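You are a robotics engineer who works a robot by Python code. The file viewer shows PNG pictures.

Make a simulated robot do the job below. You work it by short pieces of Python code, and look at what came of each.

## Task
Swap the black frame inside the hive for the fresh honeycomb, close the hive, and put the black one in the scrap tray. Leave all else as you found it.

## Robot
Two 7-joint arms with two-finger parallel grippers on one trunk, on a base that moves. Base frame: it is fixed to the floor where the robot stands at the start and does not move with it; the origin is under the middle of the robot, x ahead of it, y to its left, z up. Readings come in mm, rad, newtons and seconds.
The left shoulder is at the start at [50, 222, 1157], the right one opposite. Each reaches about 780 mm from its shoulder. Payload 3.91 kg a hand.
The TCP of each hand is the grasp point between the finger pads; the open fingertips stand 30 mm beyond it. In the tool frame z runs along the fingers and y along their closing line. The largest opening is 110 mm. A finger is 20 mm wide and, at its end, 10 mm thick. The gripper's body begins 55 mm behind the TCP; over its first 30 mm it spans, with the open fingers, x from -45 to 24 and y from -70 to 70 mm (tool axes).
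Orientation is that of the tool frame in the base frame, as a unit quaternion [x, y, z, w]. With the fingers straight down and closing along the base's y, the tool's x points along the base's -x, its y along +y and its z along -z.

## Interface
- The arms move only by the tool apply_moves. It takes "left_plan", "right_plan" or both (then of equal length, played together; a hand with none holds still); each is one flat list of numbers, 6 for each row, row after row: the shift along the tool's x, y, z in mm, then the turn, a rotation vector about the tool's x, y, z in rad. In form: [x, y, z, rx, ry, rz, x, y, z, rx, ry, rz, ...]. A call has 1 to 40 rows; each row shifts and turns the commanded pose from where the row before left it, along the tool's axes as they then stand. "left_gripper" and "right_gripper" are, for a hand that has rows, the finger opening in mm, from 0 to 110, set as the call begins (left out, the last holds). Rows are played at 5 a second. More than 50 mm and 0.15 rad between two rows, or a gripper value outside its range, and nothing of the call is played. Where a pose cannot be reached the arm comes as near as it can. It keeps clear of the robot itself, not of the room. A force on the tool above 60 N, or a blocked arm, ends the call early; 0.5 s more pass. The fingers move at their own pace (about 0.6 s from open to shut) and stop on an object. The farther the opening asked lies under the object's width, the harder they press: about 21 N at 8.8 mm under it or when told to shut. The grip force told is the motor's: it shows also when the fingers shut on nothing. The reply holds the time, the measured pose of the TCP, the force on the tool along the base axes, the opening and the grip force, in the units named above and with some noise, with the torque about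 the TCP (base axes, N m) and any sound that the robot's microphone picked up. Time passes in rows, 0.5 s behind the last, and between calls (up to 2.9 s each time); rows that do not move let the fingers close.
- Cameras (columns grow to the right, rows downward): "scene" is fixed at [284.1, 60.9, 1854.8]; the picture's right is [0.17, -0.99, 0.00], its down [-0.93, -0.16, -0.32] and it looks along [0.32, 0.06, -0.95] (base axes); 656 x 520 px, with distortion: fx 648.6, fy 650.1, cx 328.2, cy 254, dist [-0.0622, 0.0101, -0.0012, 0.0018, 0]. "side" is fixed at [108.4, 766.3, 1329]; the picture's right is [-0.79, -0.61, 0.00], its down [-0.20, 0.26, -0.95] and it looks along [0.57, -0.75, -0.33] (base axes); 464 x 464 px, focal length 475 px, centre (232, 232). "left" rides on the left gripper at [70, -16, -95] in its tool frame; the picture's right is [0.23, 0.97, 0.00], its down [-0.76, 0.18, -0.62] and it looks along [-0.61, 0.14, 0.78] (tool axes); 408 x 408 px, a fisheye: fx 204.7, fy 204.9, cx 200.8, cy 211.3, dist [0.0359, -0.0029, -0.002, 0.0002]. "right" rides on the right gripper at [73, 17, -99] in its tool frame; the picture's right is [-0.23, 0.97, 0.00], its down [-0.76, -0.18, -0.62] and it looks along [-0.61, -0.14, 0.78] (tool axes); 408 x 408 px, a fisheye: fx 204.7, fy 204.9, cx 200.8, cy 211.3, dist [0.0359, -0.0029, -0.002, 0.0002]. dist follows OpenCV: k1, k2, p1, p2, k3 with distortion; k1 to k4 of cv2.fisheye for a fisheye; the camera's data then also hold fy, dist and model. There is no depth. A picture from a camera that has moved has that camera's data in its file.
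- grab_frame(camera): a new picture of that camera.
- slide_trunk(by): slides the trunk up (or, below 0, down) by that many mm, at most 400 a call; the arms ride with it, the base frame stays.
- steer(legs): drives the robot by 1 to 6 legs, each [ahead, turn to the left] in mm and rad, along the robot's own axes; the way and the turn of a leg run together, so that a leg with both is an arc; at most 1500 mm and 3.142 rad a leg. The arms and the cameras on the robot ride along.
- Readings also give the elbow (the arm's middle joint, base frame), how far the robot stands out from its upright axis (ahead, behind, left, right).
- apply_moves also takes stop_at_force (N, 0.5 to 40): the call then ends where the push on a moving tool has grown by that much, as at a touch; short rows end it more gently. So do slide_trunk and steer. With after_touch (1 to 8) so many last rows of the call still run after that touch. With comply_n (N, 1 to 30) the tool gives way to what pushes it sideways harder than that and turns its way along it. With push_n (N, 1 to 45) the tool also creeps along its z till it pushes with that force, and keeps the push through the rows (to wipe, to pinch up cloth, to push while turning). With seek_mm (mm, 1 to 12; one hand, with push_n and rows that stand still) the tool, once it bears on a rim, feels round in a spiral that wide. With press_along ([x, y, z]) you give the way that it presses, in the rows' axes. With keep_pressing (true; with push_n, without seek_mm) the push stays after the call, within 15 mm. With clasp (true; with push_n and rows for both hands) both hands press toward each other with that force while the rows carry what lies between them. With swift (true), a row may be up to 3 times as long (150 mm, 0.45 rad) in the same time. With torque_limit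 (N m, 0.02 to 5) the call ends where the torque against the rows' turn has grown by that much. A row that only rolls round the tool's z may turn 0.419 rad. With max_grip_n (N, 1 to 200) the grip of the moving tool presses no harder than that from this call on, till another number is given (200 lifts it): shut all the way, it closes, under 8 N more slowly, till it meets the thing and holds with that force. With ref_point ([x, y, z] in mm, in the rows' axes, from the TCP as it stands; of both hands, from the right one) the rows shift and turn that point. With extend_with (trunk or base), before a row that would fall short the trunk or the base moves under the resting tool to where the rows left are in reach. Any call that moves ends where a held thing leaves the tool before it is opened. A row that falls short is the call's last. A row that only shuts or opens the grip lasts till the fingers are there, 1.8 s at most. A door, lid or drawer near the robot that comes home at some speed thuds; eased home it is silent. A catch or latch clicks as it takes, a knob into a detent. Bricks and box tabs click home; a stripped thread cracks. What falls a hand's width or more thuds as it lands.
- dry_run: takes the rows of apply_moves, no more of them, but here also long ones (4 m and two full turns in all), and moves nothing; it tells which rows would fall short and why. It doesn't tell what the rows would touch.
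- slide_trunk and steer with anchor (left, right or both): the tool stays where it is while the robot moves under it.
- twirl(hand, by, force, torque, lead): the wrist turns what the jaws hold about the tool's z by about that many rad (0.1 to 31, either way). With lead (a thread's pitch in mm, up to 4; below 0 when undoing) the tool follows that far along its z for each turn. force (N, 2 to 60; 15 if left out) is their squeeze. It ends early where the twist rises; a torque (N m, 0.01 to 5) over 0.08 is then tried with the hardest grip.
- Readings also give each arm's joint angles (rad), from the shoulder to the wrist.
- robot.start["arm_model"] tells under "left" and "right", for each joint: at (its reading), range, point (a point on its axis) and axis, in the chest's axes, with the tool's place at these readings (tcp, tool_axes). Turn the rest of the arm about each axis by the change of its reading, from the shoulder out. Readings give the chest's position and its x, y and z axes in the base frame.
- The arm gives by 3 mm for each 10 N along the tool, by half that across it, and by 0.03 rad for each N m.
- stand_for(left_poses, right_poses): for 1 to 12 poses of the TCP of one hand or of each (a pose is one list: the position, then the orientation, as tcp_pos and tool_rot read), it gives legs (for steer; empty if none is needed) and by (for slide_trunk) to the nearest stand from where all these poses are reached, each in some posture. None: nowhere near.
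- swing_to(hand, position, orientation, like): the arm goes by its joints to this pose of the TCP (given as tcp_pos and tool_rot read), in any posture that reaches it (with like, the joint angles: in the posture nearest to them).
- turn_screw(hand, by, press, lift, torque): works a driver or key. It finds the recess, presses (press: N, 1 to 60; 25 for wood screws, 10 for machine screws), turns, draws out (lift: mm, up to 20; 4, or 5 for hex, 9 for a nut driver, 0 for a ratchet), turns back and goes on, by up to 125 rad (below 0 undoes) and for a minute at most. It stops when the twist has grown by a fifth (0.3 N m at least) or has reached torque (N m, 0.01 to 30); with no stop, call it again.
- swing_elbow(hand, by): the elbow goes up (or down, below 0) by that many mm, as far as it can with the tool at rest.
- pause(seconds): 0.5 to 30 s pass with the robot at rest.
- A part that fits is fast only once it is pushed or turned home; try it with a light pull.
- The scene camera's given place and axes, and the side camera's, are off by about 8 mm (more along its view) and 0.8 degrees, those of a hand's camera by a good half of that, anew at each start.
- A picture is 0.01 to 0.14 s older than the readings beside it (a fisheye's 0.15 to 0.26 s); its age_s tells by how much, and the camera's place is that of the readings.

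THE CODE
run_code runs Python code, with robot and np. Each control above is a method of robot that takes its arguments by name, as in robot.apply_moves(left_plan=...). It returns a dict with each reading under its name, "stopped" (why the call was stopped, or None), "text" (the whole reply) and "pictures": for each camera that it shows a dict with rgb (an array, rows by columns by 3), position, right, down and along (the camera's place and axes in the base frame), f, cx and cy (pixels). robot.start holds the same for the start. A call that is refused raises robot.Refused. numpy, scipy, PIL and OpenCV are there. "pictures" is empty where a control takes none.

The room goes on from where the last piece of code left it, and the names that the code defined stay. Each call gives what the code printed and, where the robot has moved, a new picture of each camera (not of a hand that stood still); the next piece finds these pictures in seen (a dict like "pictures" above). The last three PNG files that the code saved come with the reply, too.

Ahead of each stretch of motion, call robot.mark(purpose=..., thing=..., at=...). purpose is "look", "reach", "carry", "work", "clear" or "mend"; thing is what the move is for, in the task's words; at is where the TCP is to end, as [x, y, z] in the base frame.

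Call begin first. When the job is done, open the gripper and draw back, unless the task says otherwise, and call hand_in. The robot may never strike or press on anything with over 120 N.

Request:
begin()

```text
The code runs in /workdir/runs/start0.
clock: 0.0
left_tcp_pos: [385.8, 120.2, 1145.6]
left_tool_rot: [0.0, 1.0, 0.0, 0.002]
left_wrist_force: [0.3, 0.5, 0.2]
left_wrist_torque: [0.02, 0.02, 0.01]
left_finger_gap: 110.1
left_grip_force: 0.1
left_joint angles: [2.26, 0.606, -1.822, 1.812, -0.993, 1.6, -1.998]
left_elbow: [248.0, 375.5, 1314.7]
right_tcp_pos: [290.4, -179.5, 1136.9]
right_tool_rot: [0.0, 1.0, 0.001, 0.001]
right_wrist_force: [0.1, -0.4, -0.3]
right_wrist_torque: [-0.02, 0.01, 0.02]
right_finger_gap: 110.1
right_grip_force: 0.1
right_joint angles: [1.737, 0.864, -1.063, 2.218, -1.066, 1.986, -1.649]
right_elbow: [253.5, -436.6, 1200.5]
trunk travel left (down, up): [-399.0, 83.0]
robot x, y, heading: [4.2, -1.5, -0.001]
stands out: [430.0, 293.0, 440.0, 506.0]
chest position: [-0.7, 1.1, 1157.1]
chest axes: [[1.0, 0.0, 0.0], [0.0, 1.0, 0.0], [0.0, 0.0, 1.0]]
at 0 s; pictures: scene, right, left, side
```

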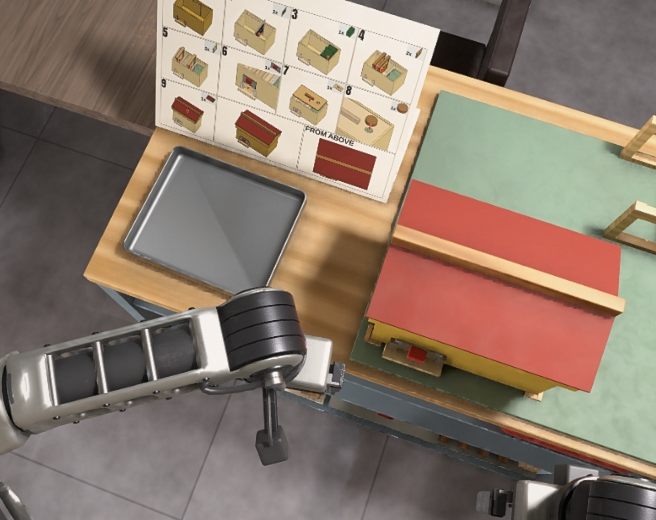

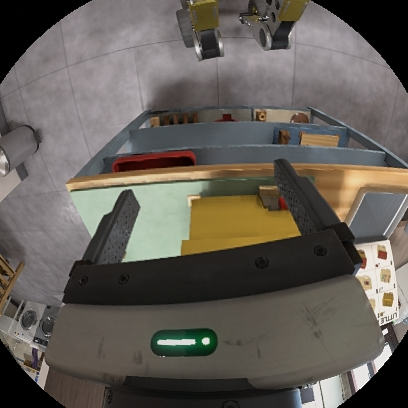

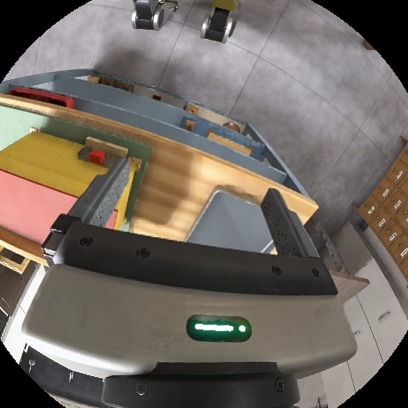

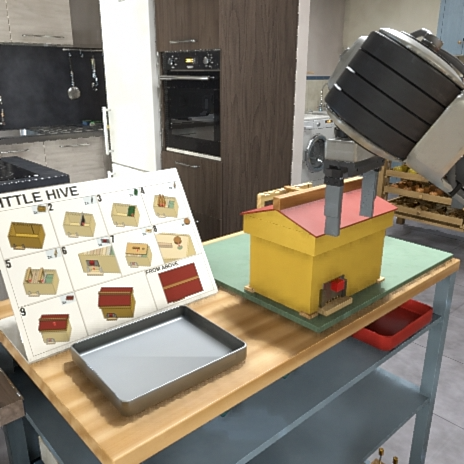

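```python
from PIL import Image
import cv2
S=robot.start
print(S.keys())
for k,p in S['pictures'].items():
    print(k,{a:(b if a!='rgb' else b.shape) for a,b in p.items()})
    Image.fromarray(p['rgb']).save(f'start_{k}.png')
def crop(p,box,s,name):
    im=Image.fromarray(p['rgb'] if isinstance(p,dict) else p).crop(box)
    im=im.resize((int(im.width*s),int(im.height*s)),Image.LANCZOS); im.save(name)
crop(S['pictures']['scene'],(145,0,445,210),4.5,'a.png')
crop(S['pictures']['side'],(0,160,230,370),5.5,'b.png')
crop(S['pictures']['scene'],(340,80,656,440),3.5,'c.png')
print(S['arm_model'])
```

```text
dict_keys(['stopped', 'text', 'clock', 'left_tcp_pos', 'left_tool_rot', 'left_wrist_force', 'left_wrist_torque', 'left_finger_gap', 'left_grip_force', 'left_joint angles', 'left_elbow', 'right_tcp_pos', 'right_tool_rot', 'right_wrist_force', 'right_wrist_torque', 'right_finger_gap', 'right_grip_force', 'right_joint angles', 'right_elbow', 'trunk travel left (down, up)', 'robot x, y, heading', 'stands out', 'chest position', 'chest axes', 'pictures', 'arm_model'])
scene {'position': array([ 284.1,   60.9, 1854.8]), 'right': array([ 0.1711, -0.9853,  0.    ]), 'down': array([-0.9322, -0.1618, -0.3238]), 'along': array([ 0.3191,  0.0554, -0.9461]), 'f': 648.6, 'cx': 328.2, 'cy': 254.0, 'fy': 650.1, 'dist': array([-0.0622,  0.0101, -0.0012,  0.0018,  0.    ]), 'model': 'radial', 'age_s': 0.093, 'rgb': (520, 656, 3)}
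right {'position': array([ 215.7, -162.5, 1235.8]), 'right': array([0.2277, 0.9738, 0.0025]), 'down': array([ 0.7618, -0.1798,  0.6224]), 'along': array([ 0.6065, -0.1398, -0.7826]), 'f': 204.7, 'cx': 200.8, 'cy': 211.3, 'fy': 204.9, 'dist': array([ 0.0359, -0.0029, -0.002 ,  0.0002]), 'model': 'fisheye', 'age_s': 0.203, 'rgb': (408, 408, 3)}
left {'position': array([ 314.6,  103.6, 1240.3]), 'right': array([-2.284e-01,  9.736e-01, -3.000e-04]), 'down': array([0.7607, 0.1786, 0.6241]), 'along': array([ 0.6076,  0.1424, -0.7814]), 'f': 204.7, 'cx': 200.8, 'cy': 211.3, 'fy': 204.9, 'dist': array([ 0.0359, -0.0029, -0.002 ,  0.0002]), 'model': 'fisheye', 'age_s': 0.161, 'rgb': (408, 408, 3)}
side {'position': array([ 108.4,  766.3, 1329. ]), 'right': array([-0.7943, -0.6075,  0.    ]), 'down': array([-0.1983,  0.2592, -0.9452]), 'along': array([ 0.5743, -0.7508, -0.3263]), 'f': 474.6, 'cx': 232.0, 'cy': 232.0, 'age_s': 0.085, 'rgb': (464, 464, 3)}
{'left': {'at': [2.2609, 0.60493, -1.82195, 1.81095, -0.99309, 1.59977, -1.99753], 'range': [[-1.15192, 2.96706], [-0.40143, 2.56563], [-2.56563, 2.56563], [0.03491, 2.51327], [-2.86234, 2.86234], [-2.00713, 2.00713], [-3.00197, 3.00197]], 'point': [[50.0, 157.8, 0.0], [50.0, 222.2, 0.0], [106.6, 273.0, 46.7], [250.4, 375.6, 159.0], [303.8, 299.0, 172.7], [385.2, 121.0, 178.6], [385.2, 121.0, 123.6]], 'axis': [[0.0, -1.0, 0.0], [-0.6366, 0.0, 0.7712], [-0.6343, -0.5687, -0.5236], [0.5076, 0.2044, -0.837], [-0.4155, 0.9091, -0.03], [0.9095, 0.4157, 0.0006], [-0.001, 0.0007, 1.0]], 'slides': [False, False, False, False, False, False, False], 'tcp': [385.4, 120.9, -11.4], 'tool_axes': [[-1.0, -0.0019, -0.001], [-0.0019, 1.0, -0.0007], [0.001, -0.0007, -1.0]]}, 'right': {'at': [1.73678, 0.86446, -1.06273, 2.21762, -1.06692, 1.98706, -1.64986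], 'range': [[-1.15192, 2.96706], [-0.40143, 2.56563], [-2.56563, 2.56563], [0.03491, 2.51327], [-2.86234, 2.86234], [-2.00713, 2.00713], [-3.00197, 3.00197]], 'point': [[50.0, -157.8, 0.0], [50.0, -222.2, 0.0], [107.2, -290.2, 9.6], [252.0, -437.3, 43.7], [275.9, -358.6, 90.0], [290.2, -180.2, 169.5], [290.2, -180.1, 114.5]], 'axis': [[0.0, -1.0, 0.0], [0.1653, 0.0, -0.9862], [0.6402, -0.7607, 0.1073], [-0.5094, -0.3158, 0.8005], [0.0731, 0.911, 0.406], [-0.9968, 0.0798, 0.0004], [-0.0002, 0.0018, -1.0]], 'slides': [False, False, False, False, False, False, False], 'tcp': [290.2, -179.9, -20.5], 'tool_axes': [[-1.0, 0.0008, 0.0002], [0.0008, 1.0, 0.0018], [-0.0002, 0.0018, -1.0]]}}
at 0 s; pictures: a.png, b.png, c.png
```

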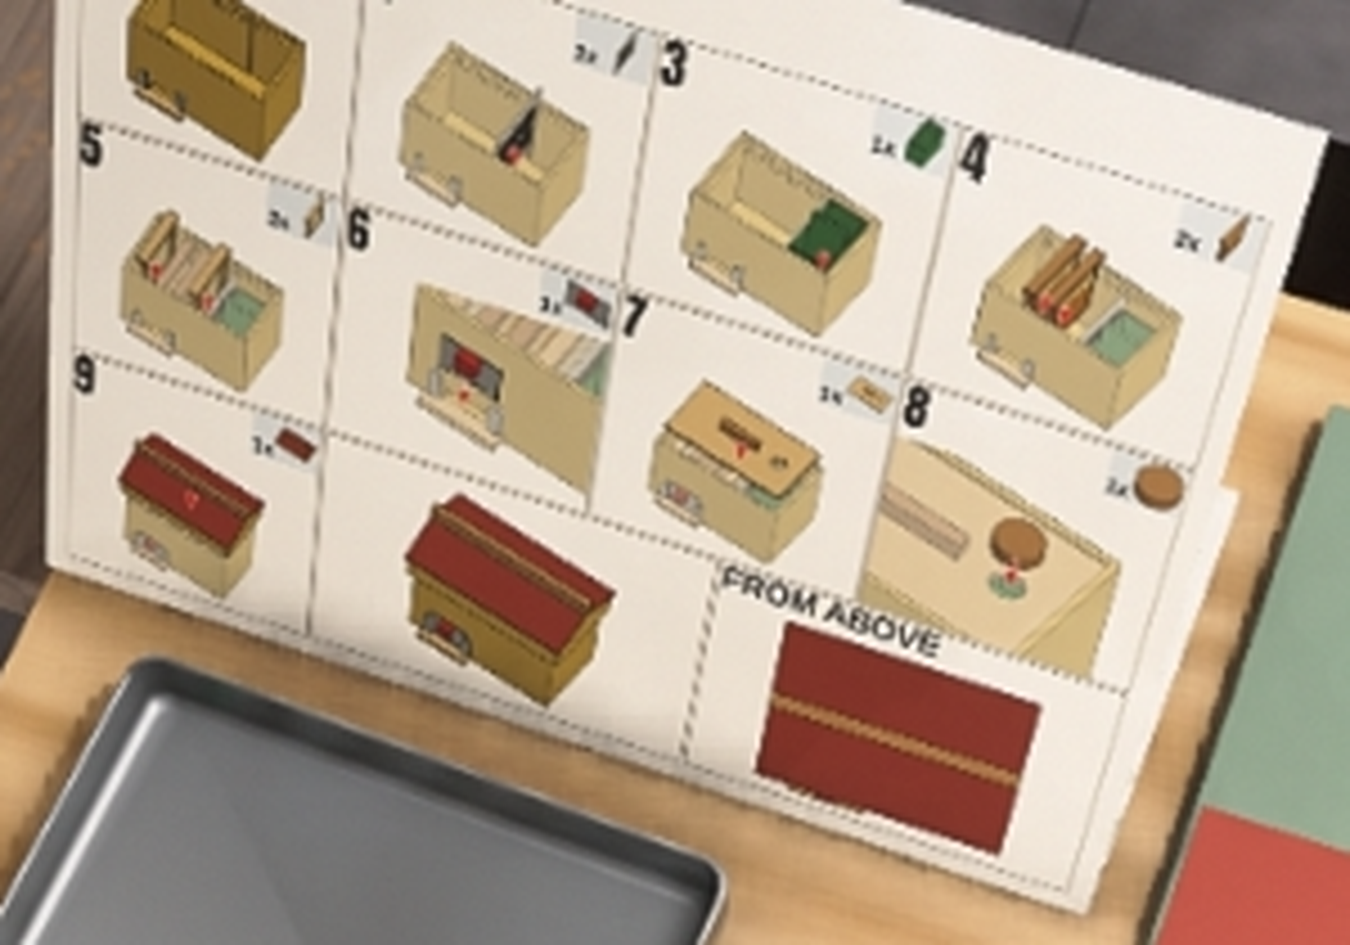

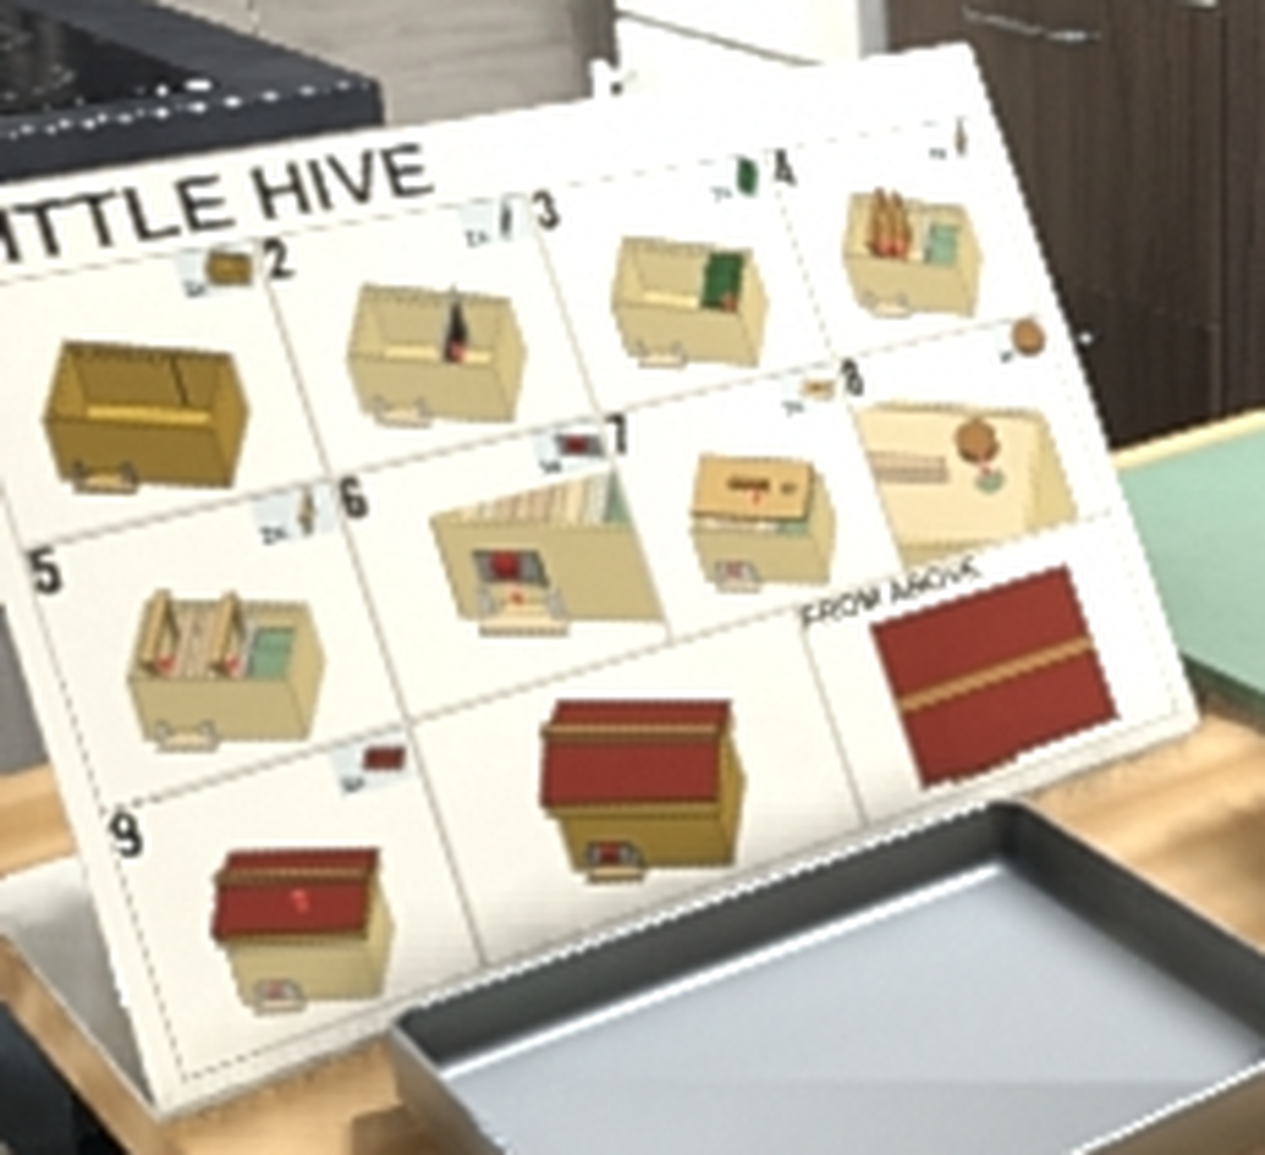

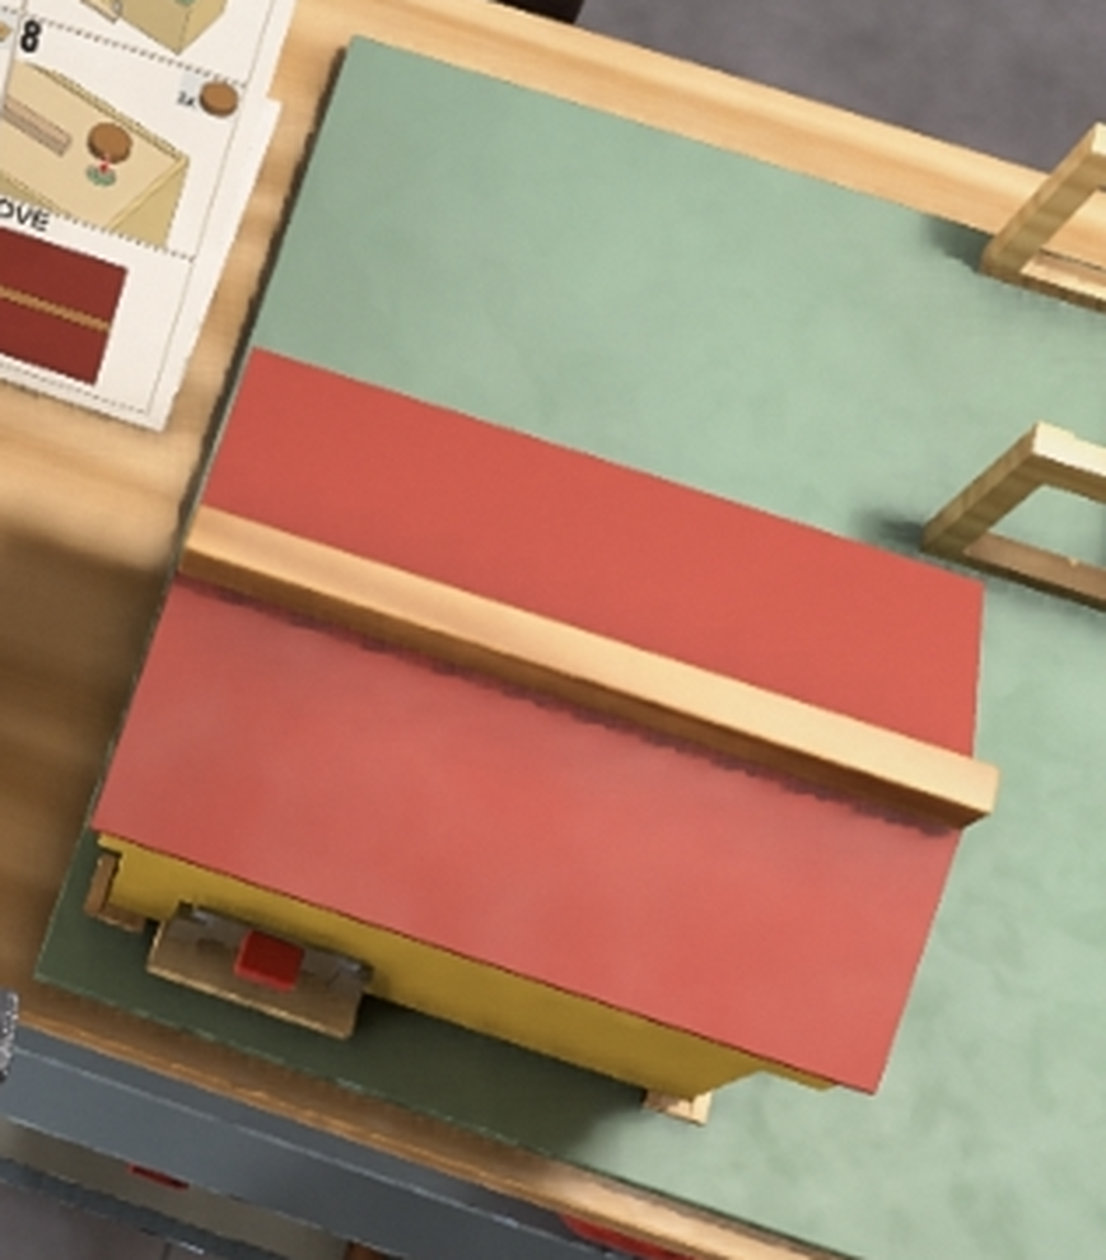

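```python
from scipy.spatial.transform import Rotation as Rot
from scipy.optimize import least_squares
def Kof(p): return np.array([[p['f'],0,p['cx']],[0,p.get('fy',p['f']),p['cy']],[0,0,1.]])
def Rc(p): return np.array([p['right'],p['down'],p['along']])
def ray(p,uv):
    pt=np.array([[uv]],float)
    m=p.get('model')
    if m=='fisheye': n=cv2.fisheye.undistortPoints(pt,Kof(p),np.array(p['dist'],float))[0,0]
    elif m=='radial': n=cv2.undistortPoints(pt,Kof(p),np.array(p['dist'],float))[0,0]
    else: n=np.array([(uv[0]-p['cx'])/p['f'],(uv[1]-p['cy'])/p['f']])
    d=Rc(p).T@np.array([n[0],n[1],1.]); return np.array(p['position'],float),d/np.linalg.norm(d)
def proj(p,X):
    X=np.atleast_2d(np.array(X,float)); c=(X-p['position'])@Rc(p).T
    m=p.get('model')
    if m=='fisheye':
        r=np.hypot(c[:,0],c[:,1]); th=np.arctan2(r,c[:,2]); k=p['dist']
        td=th*(1+k[0]*th**2+k[1]*th**4+k[2]*th**6+k[3]*th**8)
        return np.stack([p['f']*td*c[:,0]/r+p['cx'],p['fy']*td*c[:,1]/r+p['cy']],1)
    d=np.array(p['dist'],float) if m=='radial' else np.zeros(5)
    return cv2.projectPoints(c,np.zeros(3),np.zeros(3),Kof(p),d)[0][:,0]
def onz(p,uv,z):
    o,d=ray(p,uv); return o+d*(z-o[2])/d[2]
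def tri(*obs):
    A=np.zeros((3,3));b=np.zeros(3);L=[]
    for p,uv in obs:
        o,d=ray(p,uv);M=np.eye(3)-np.outer(d,d);A+=M;b+=M@o;L.append((o,M))
    X=np.linalg.solve(A,b); return X.round(1),[round(float(np.linalg.norm(M@(X-o))),1) for o,M in L]
from PIL import ImageDraw
def gcrop(p,box,s,name,step=10,pts=None,lines=None,gain=1.0):
    arr=p['rgb'] if isinstance(p,dict) else p
    if gain!=1.0: arr=(255*(arr/255.)**(1/gain)).astype(np.uint8)
    im=Image.fromarray(arr).crop(box)
    im=im.resize((int(im.width*s),int(im.height*s)),Image.BICUBIC)
    d=ImageDraw.Draw(im,'RGBA')
    T=lambda u,v:((u-box[0]+.5)*s,(v-box[1]+.5)*s)
    if step:
        for u in range((box[0]//step+1)*step,box[2],step):
            x=T(u,0)[0]; d.line([(x,0),(x,im.height)],fill=(0,255,255,45)); d.text((x+2,2),str(u),fill=(0,0,255,255))
        for v in range((box[1]//step+1)*step,box[3],step):
            y=T(0,v)[1]; d.line([(0,y),(im.width,y)],fill=(0,255,255,45)); d.text((2,y+1),str(v),fill=(0,0,255,255))
    if pts is not None:
        for uv in proj(p,pts):
            x,y=T(*uv); d.ellipse([x-3,y-3,x+3,y+3],outline=(255,0,255,255))
    if lines is not None:
        for a,b in lines:
            uv=proj(p,np.linspace(a,b,12)); d.line([T(*q) for q in uv],fill=(255,0,255,200))
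    im.save(name)
P0=S['pictures']
def avg(cam,n=6):
    fr=[robot.grab_frame(camera=cam) for i in range(n)]
    fr=[f['pictures'][cam] for f in fr]
    p=dict(fr[-1]); p['rgb']=np.mean([f['rgb'] for f in fr],0).round().astype(np.uint8); return p
A0={c:avg(c) for c in ['scene','side','left','right']}
gcrop(A0['side'],(200,160,464,370),5,'a.png')
gcrop(A0['right'],(50,90,408,290),4,'b.png')
gcrop(A0['left'],(0,60,340,300),4,'c.png')
```

```text
at 0 s; pictures: a.png, b.png, c.png
```

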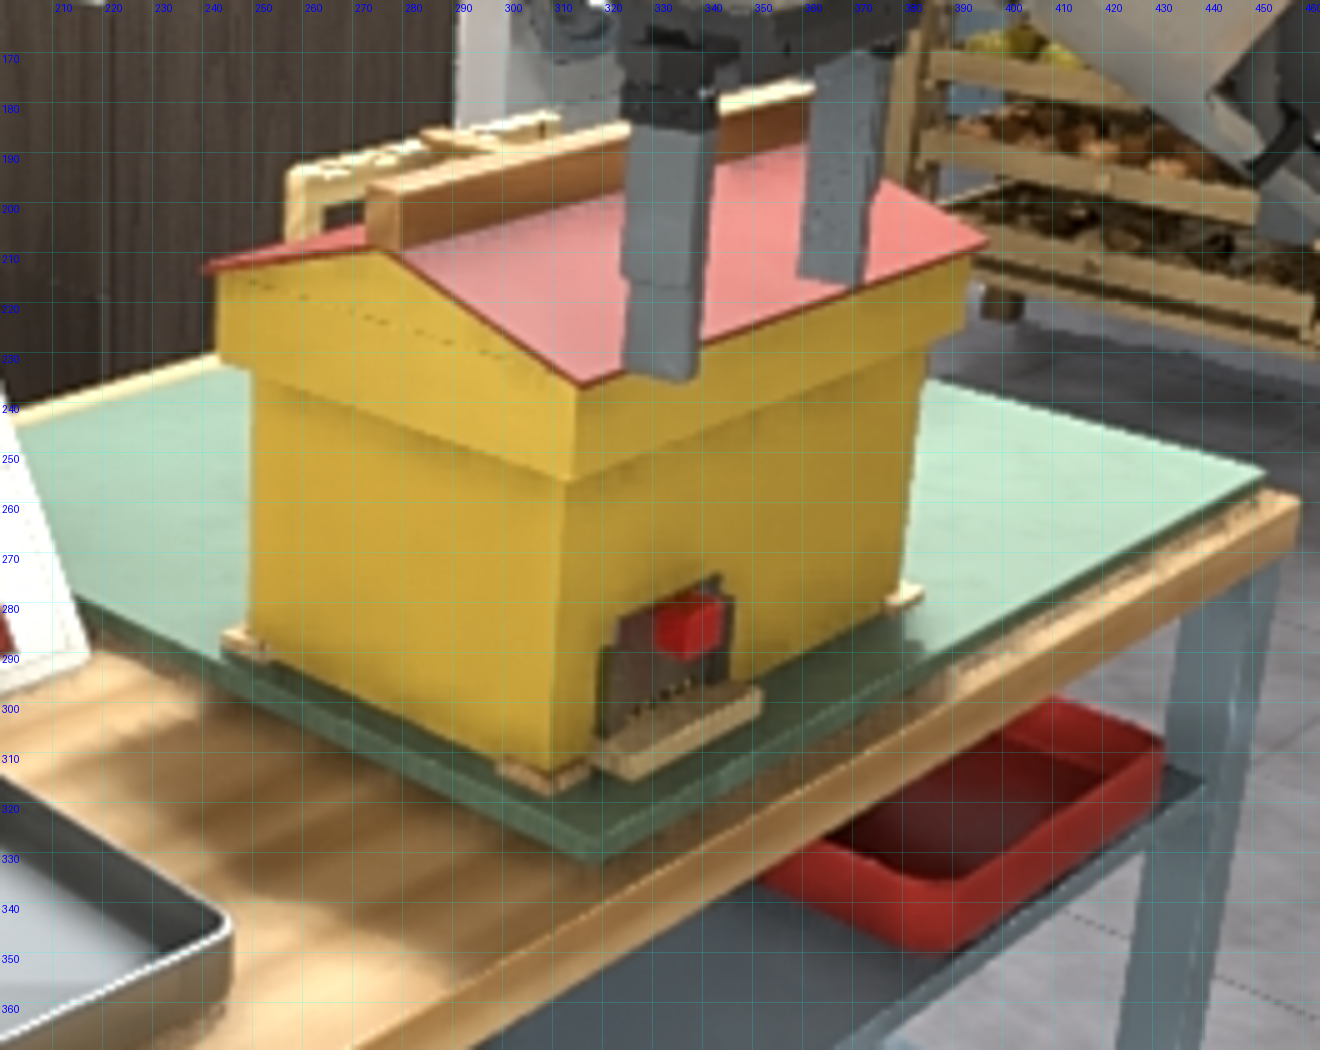

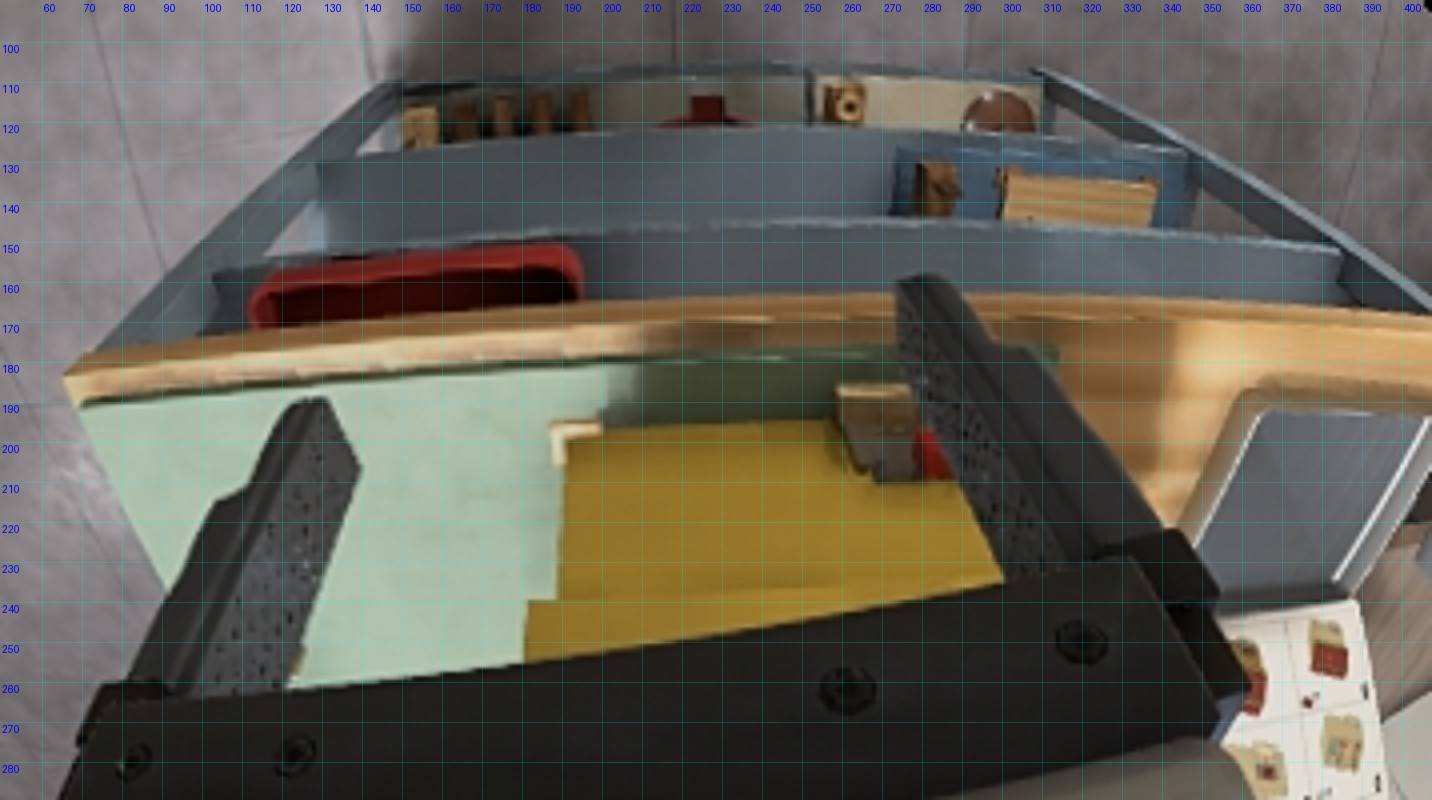

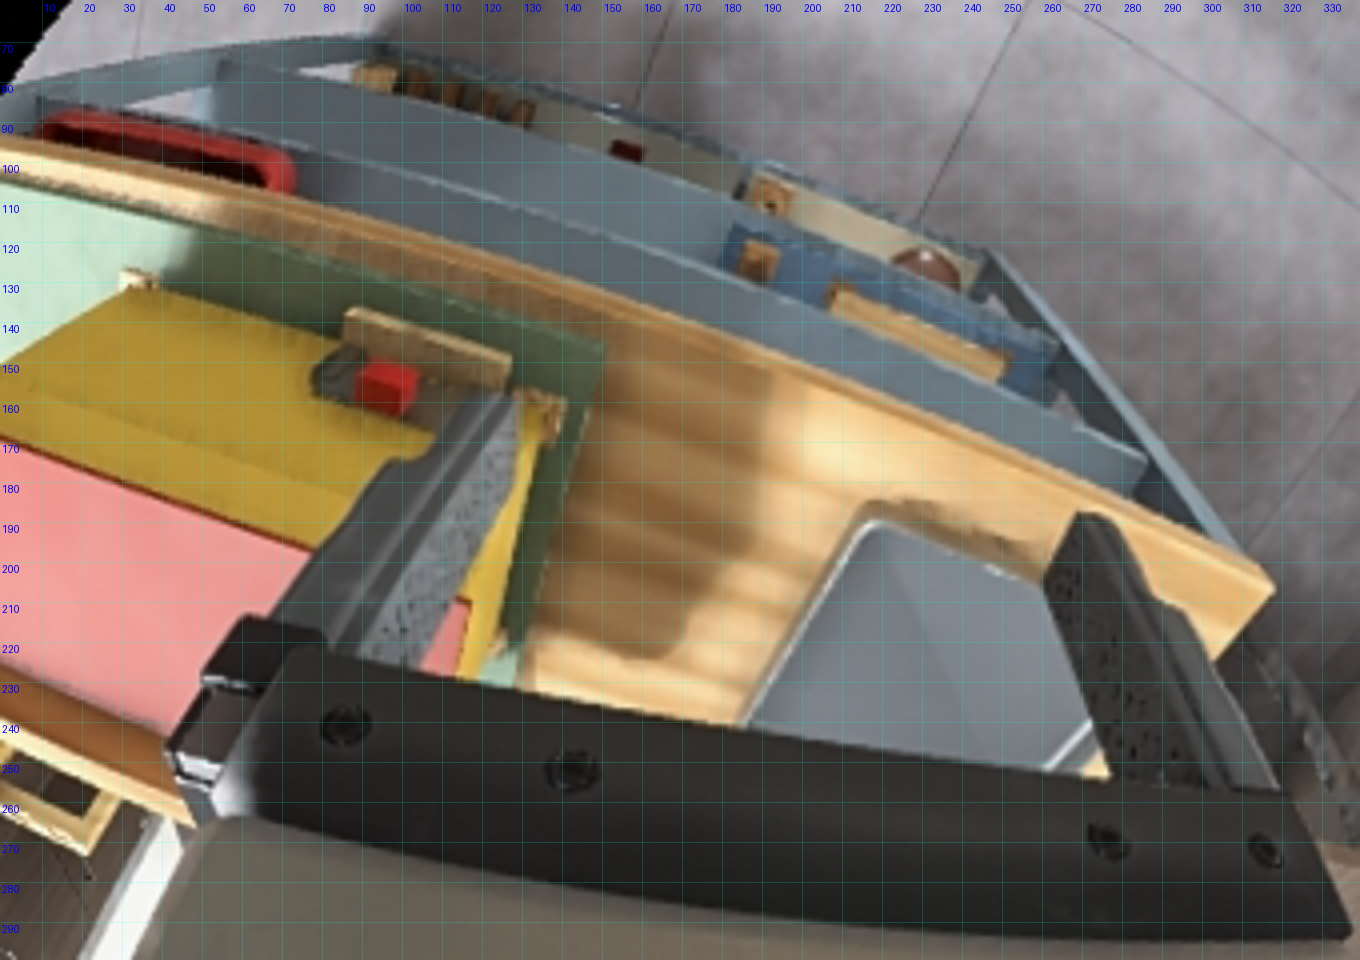

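```python
gcrop(A0['scene'],(335,165,500,385),6,'a.png')
gcrop(A0['scene'],(490,100,656,420),4.5,'b.png')
gcrop(A0['scene'],(70,110,360,370),4.5,'c.png')
```

```text
at 0 s; pictures: a.png, b.png, c.png
```

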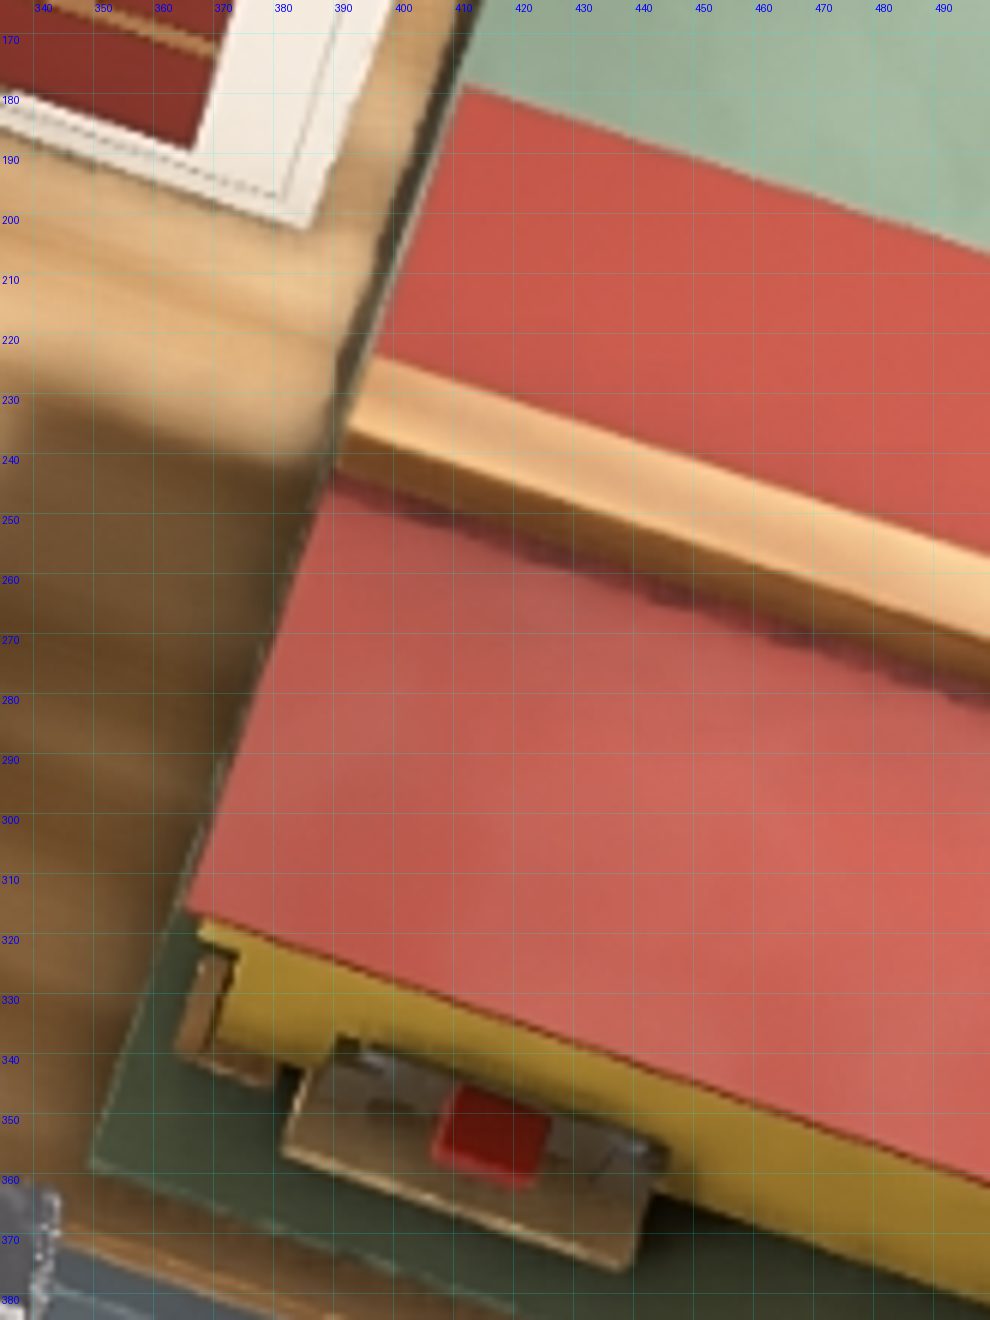

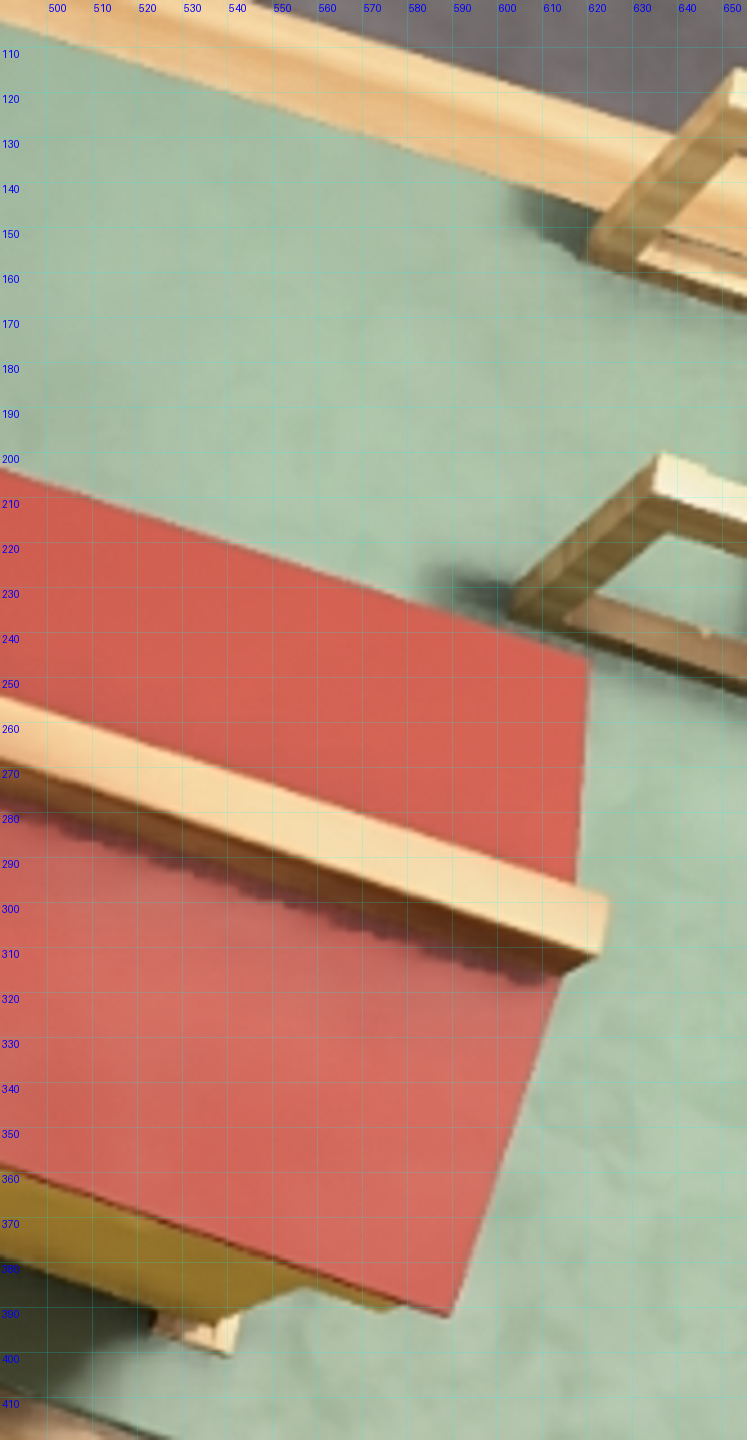

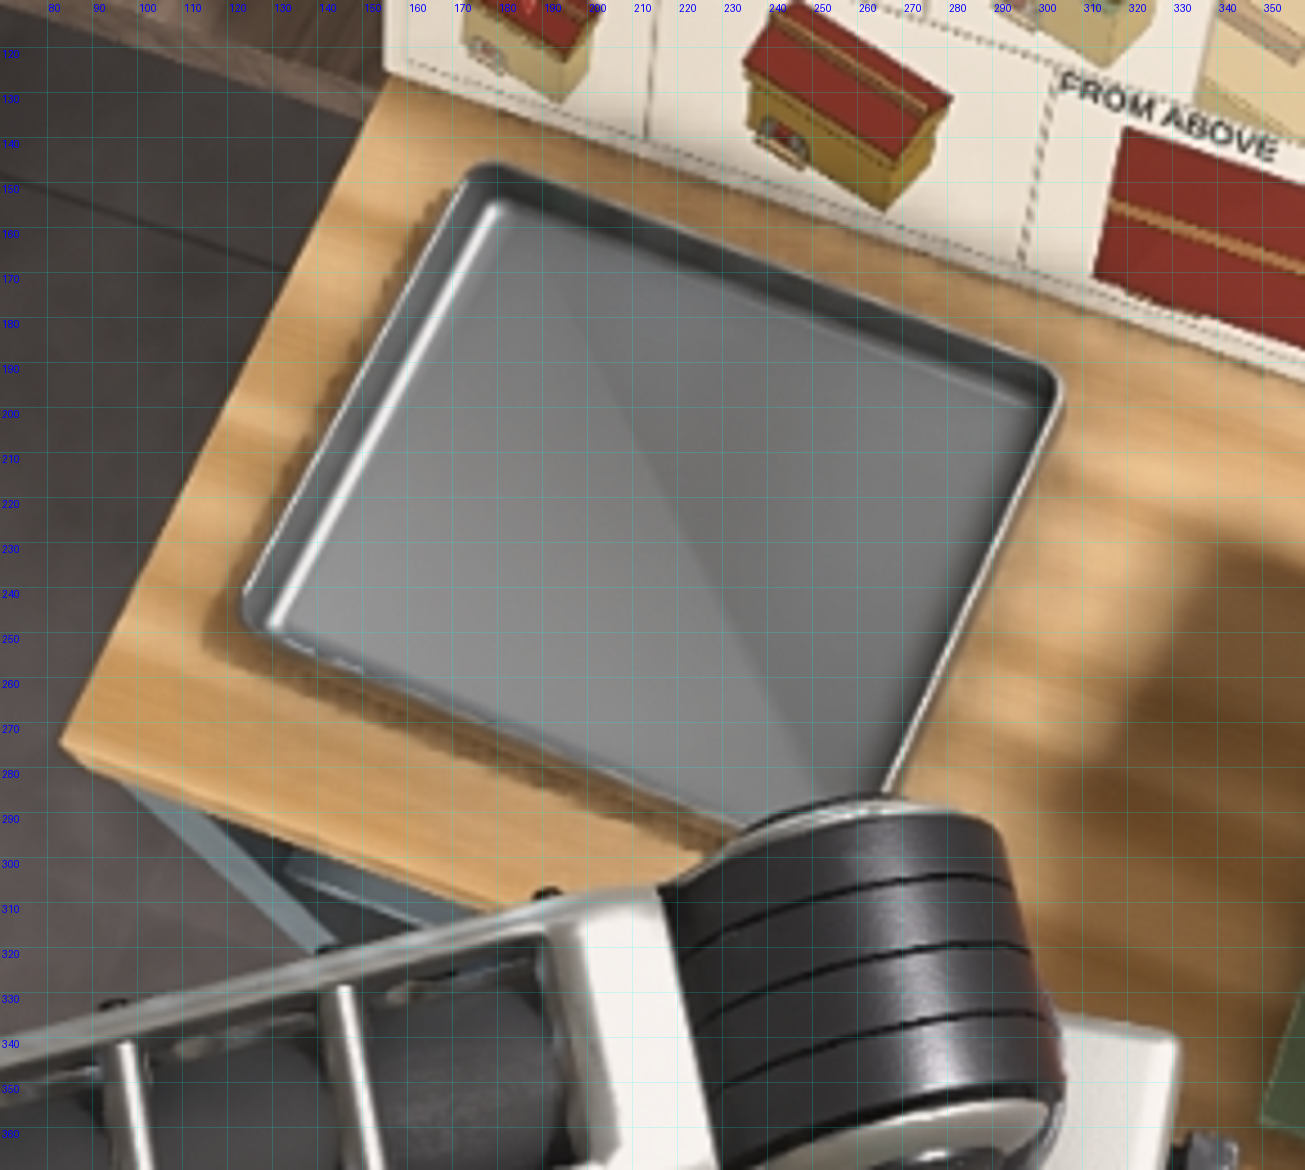

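```python
sc,sd,lf,rt=A0['scene'],A0['side'],A0['left'],A0['right']
obs={
'roofFL':[(sc,(365.3,315.7)),(sd,(315.8,236.3)),(lf,(116.5,209.7))],
'roofBL':[(sc,(411.7,178.4)),(sd,(240,212.5))],
'roofFR':[(sc,(589.6,391.6)),(sd,(397.2,207.4))],
'ridgeFL':[(sc,(392.2,235.3)),(sd,(279.6,198.2))],
'ridgeBL':[(sc,(396.5,223.7)),(sd,(272.6,196.3))],
'matFL':[(sc,(349,358.5)),(sd,(319,327.5)),(lf,(150.5,146.5)),(rt,(314,178))],
'matFR':[(sd,(452.6,254)),(rt,(69.5,191.5))],
'tableFR':[(sd,(459.5,259.5)),(rt,(65,183.5))],
'tableFL':[(sc,(82.5,274.3)),(lf,(318.3,207))],
'landFL':[(sc,(381.5,356)),(sd,(326,311.5)),(lf,(126.8,151))],
'landFR':[(sc,(439.3,375.5)),(sd,(352,298.5)),(lf,(86,139)),(rt,(259,188))],
'cornFR':[(sc,(541,400)),(sd,(384.2,278)),(rt,(186.8,196.3)),(lf,(29.5,127.5))],
'sheetBR':[(sc,(385.5,202.7)),(sd,(217.5,291))],
'sheetBL':[(sc,(154.6,125.3)),(sd,(29,362.5)),(rt,(389,240))],
'sheetTR':[(sc,(440,29)),(sd,(175.5,167.5))],
'rackBL':[(sc,(653,114.5)),(sd,(257,193)),(lf,(21,273))],
'trayBR':[(sc,(304,193)),(sd,(183,305.5))],
'trayBL':[(sc,(176,146.5)),(sd,(70.5,346))],
}
for k,o in obs.items(): print(k,*tri(*o))
```

```text
roofFL [ 479.5   41.6 1049.3] [6.4, 6.3, 6.6]
roofBL [ 674.9   10.6 1049.2] [8.1, 8.1]
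roofFR [ 431.7 -245.  1041.6] [3.8, 3.8]
ridgeFL [ 569.2   27.9 1100. ] [7.4, 7.4]
ridgeBL [ 585.9   25.  1100.2] [6.8, 6.8]
matFL [461.2  45.7 870.3] [13.8, 6.6, 8.9, 8.0]
matFR [ 363.1 -526.2  862.7] [7.0, 7.0]
tableFR [ 346.8 -543.7  844.4] [6.3, 6.3]
tableFL [539.9 517.7 815. ] [14.7, 14.7]
landFL [467.4   6.  888.7] [5.8, 8.1, 11.6]
landFR [456.8 -87.5 880.3] [9.8, 8.6, 11.7, 6.2]
cornFR [ 445.9 -241.1  874.7] [7.3, 9.2, 5.8, 11.0]
sheetBR [714.5  37.5 867.4] [7.2, 7.2]
sheetBL [796.4 440.1 866.2] [16.0, 9.4, 10.4]
sheetTR [ 865.     3.6 1121.6] [10.9, 10.9]
rackBL [ 877.4 -346.5  990. ] [7.7, 10.1, 3.7]
trayBR [695.7 169.1 893.8] [8.7, 8.7]
trayBL [740.7 392.2 898.6] [8.7, 8.7]
at 0 s; pictures: none, as the robot has not moved
```

```python
def pose(r,h): return np.array(r[h+'_tcp_pos'],float),Rot.from_quat(r[h+'_tool_rot'])
def fing_lines(pos,R,gap):
    L=[]
    for s in (-1,1):
        y0,y1=s*gap/2,s*(gap/2+10)
        c=[(-10,y0,30),(10,y0,30),(10,y1,30),(-10,y1,30)]
        for i in range(4):
            L.append((c[i],c[(i+1)%4])); L.append((c[i],(c[i][0],c[i][1],-30)))
    return [(pos+R.apply(a),pos+R.apply(b)) for a,b in L]
gcrop(sd,(310,150,400,250),11,'a.png',lines=fing_lines(*pose(S,'left'),110))
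gcrop(rt,(60,140,370,290),4.5,'b.png',lines=fing_lines(*pose(S,'right'),110))
gcrop(lf,(30,140,340,290),4.5,'c.png',lines=fing_lines(*pose(S,'left'),110))
```

```text
at 0 s; pictures: a.png, b.png, c.png
```

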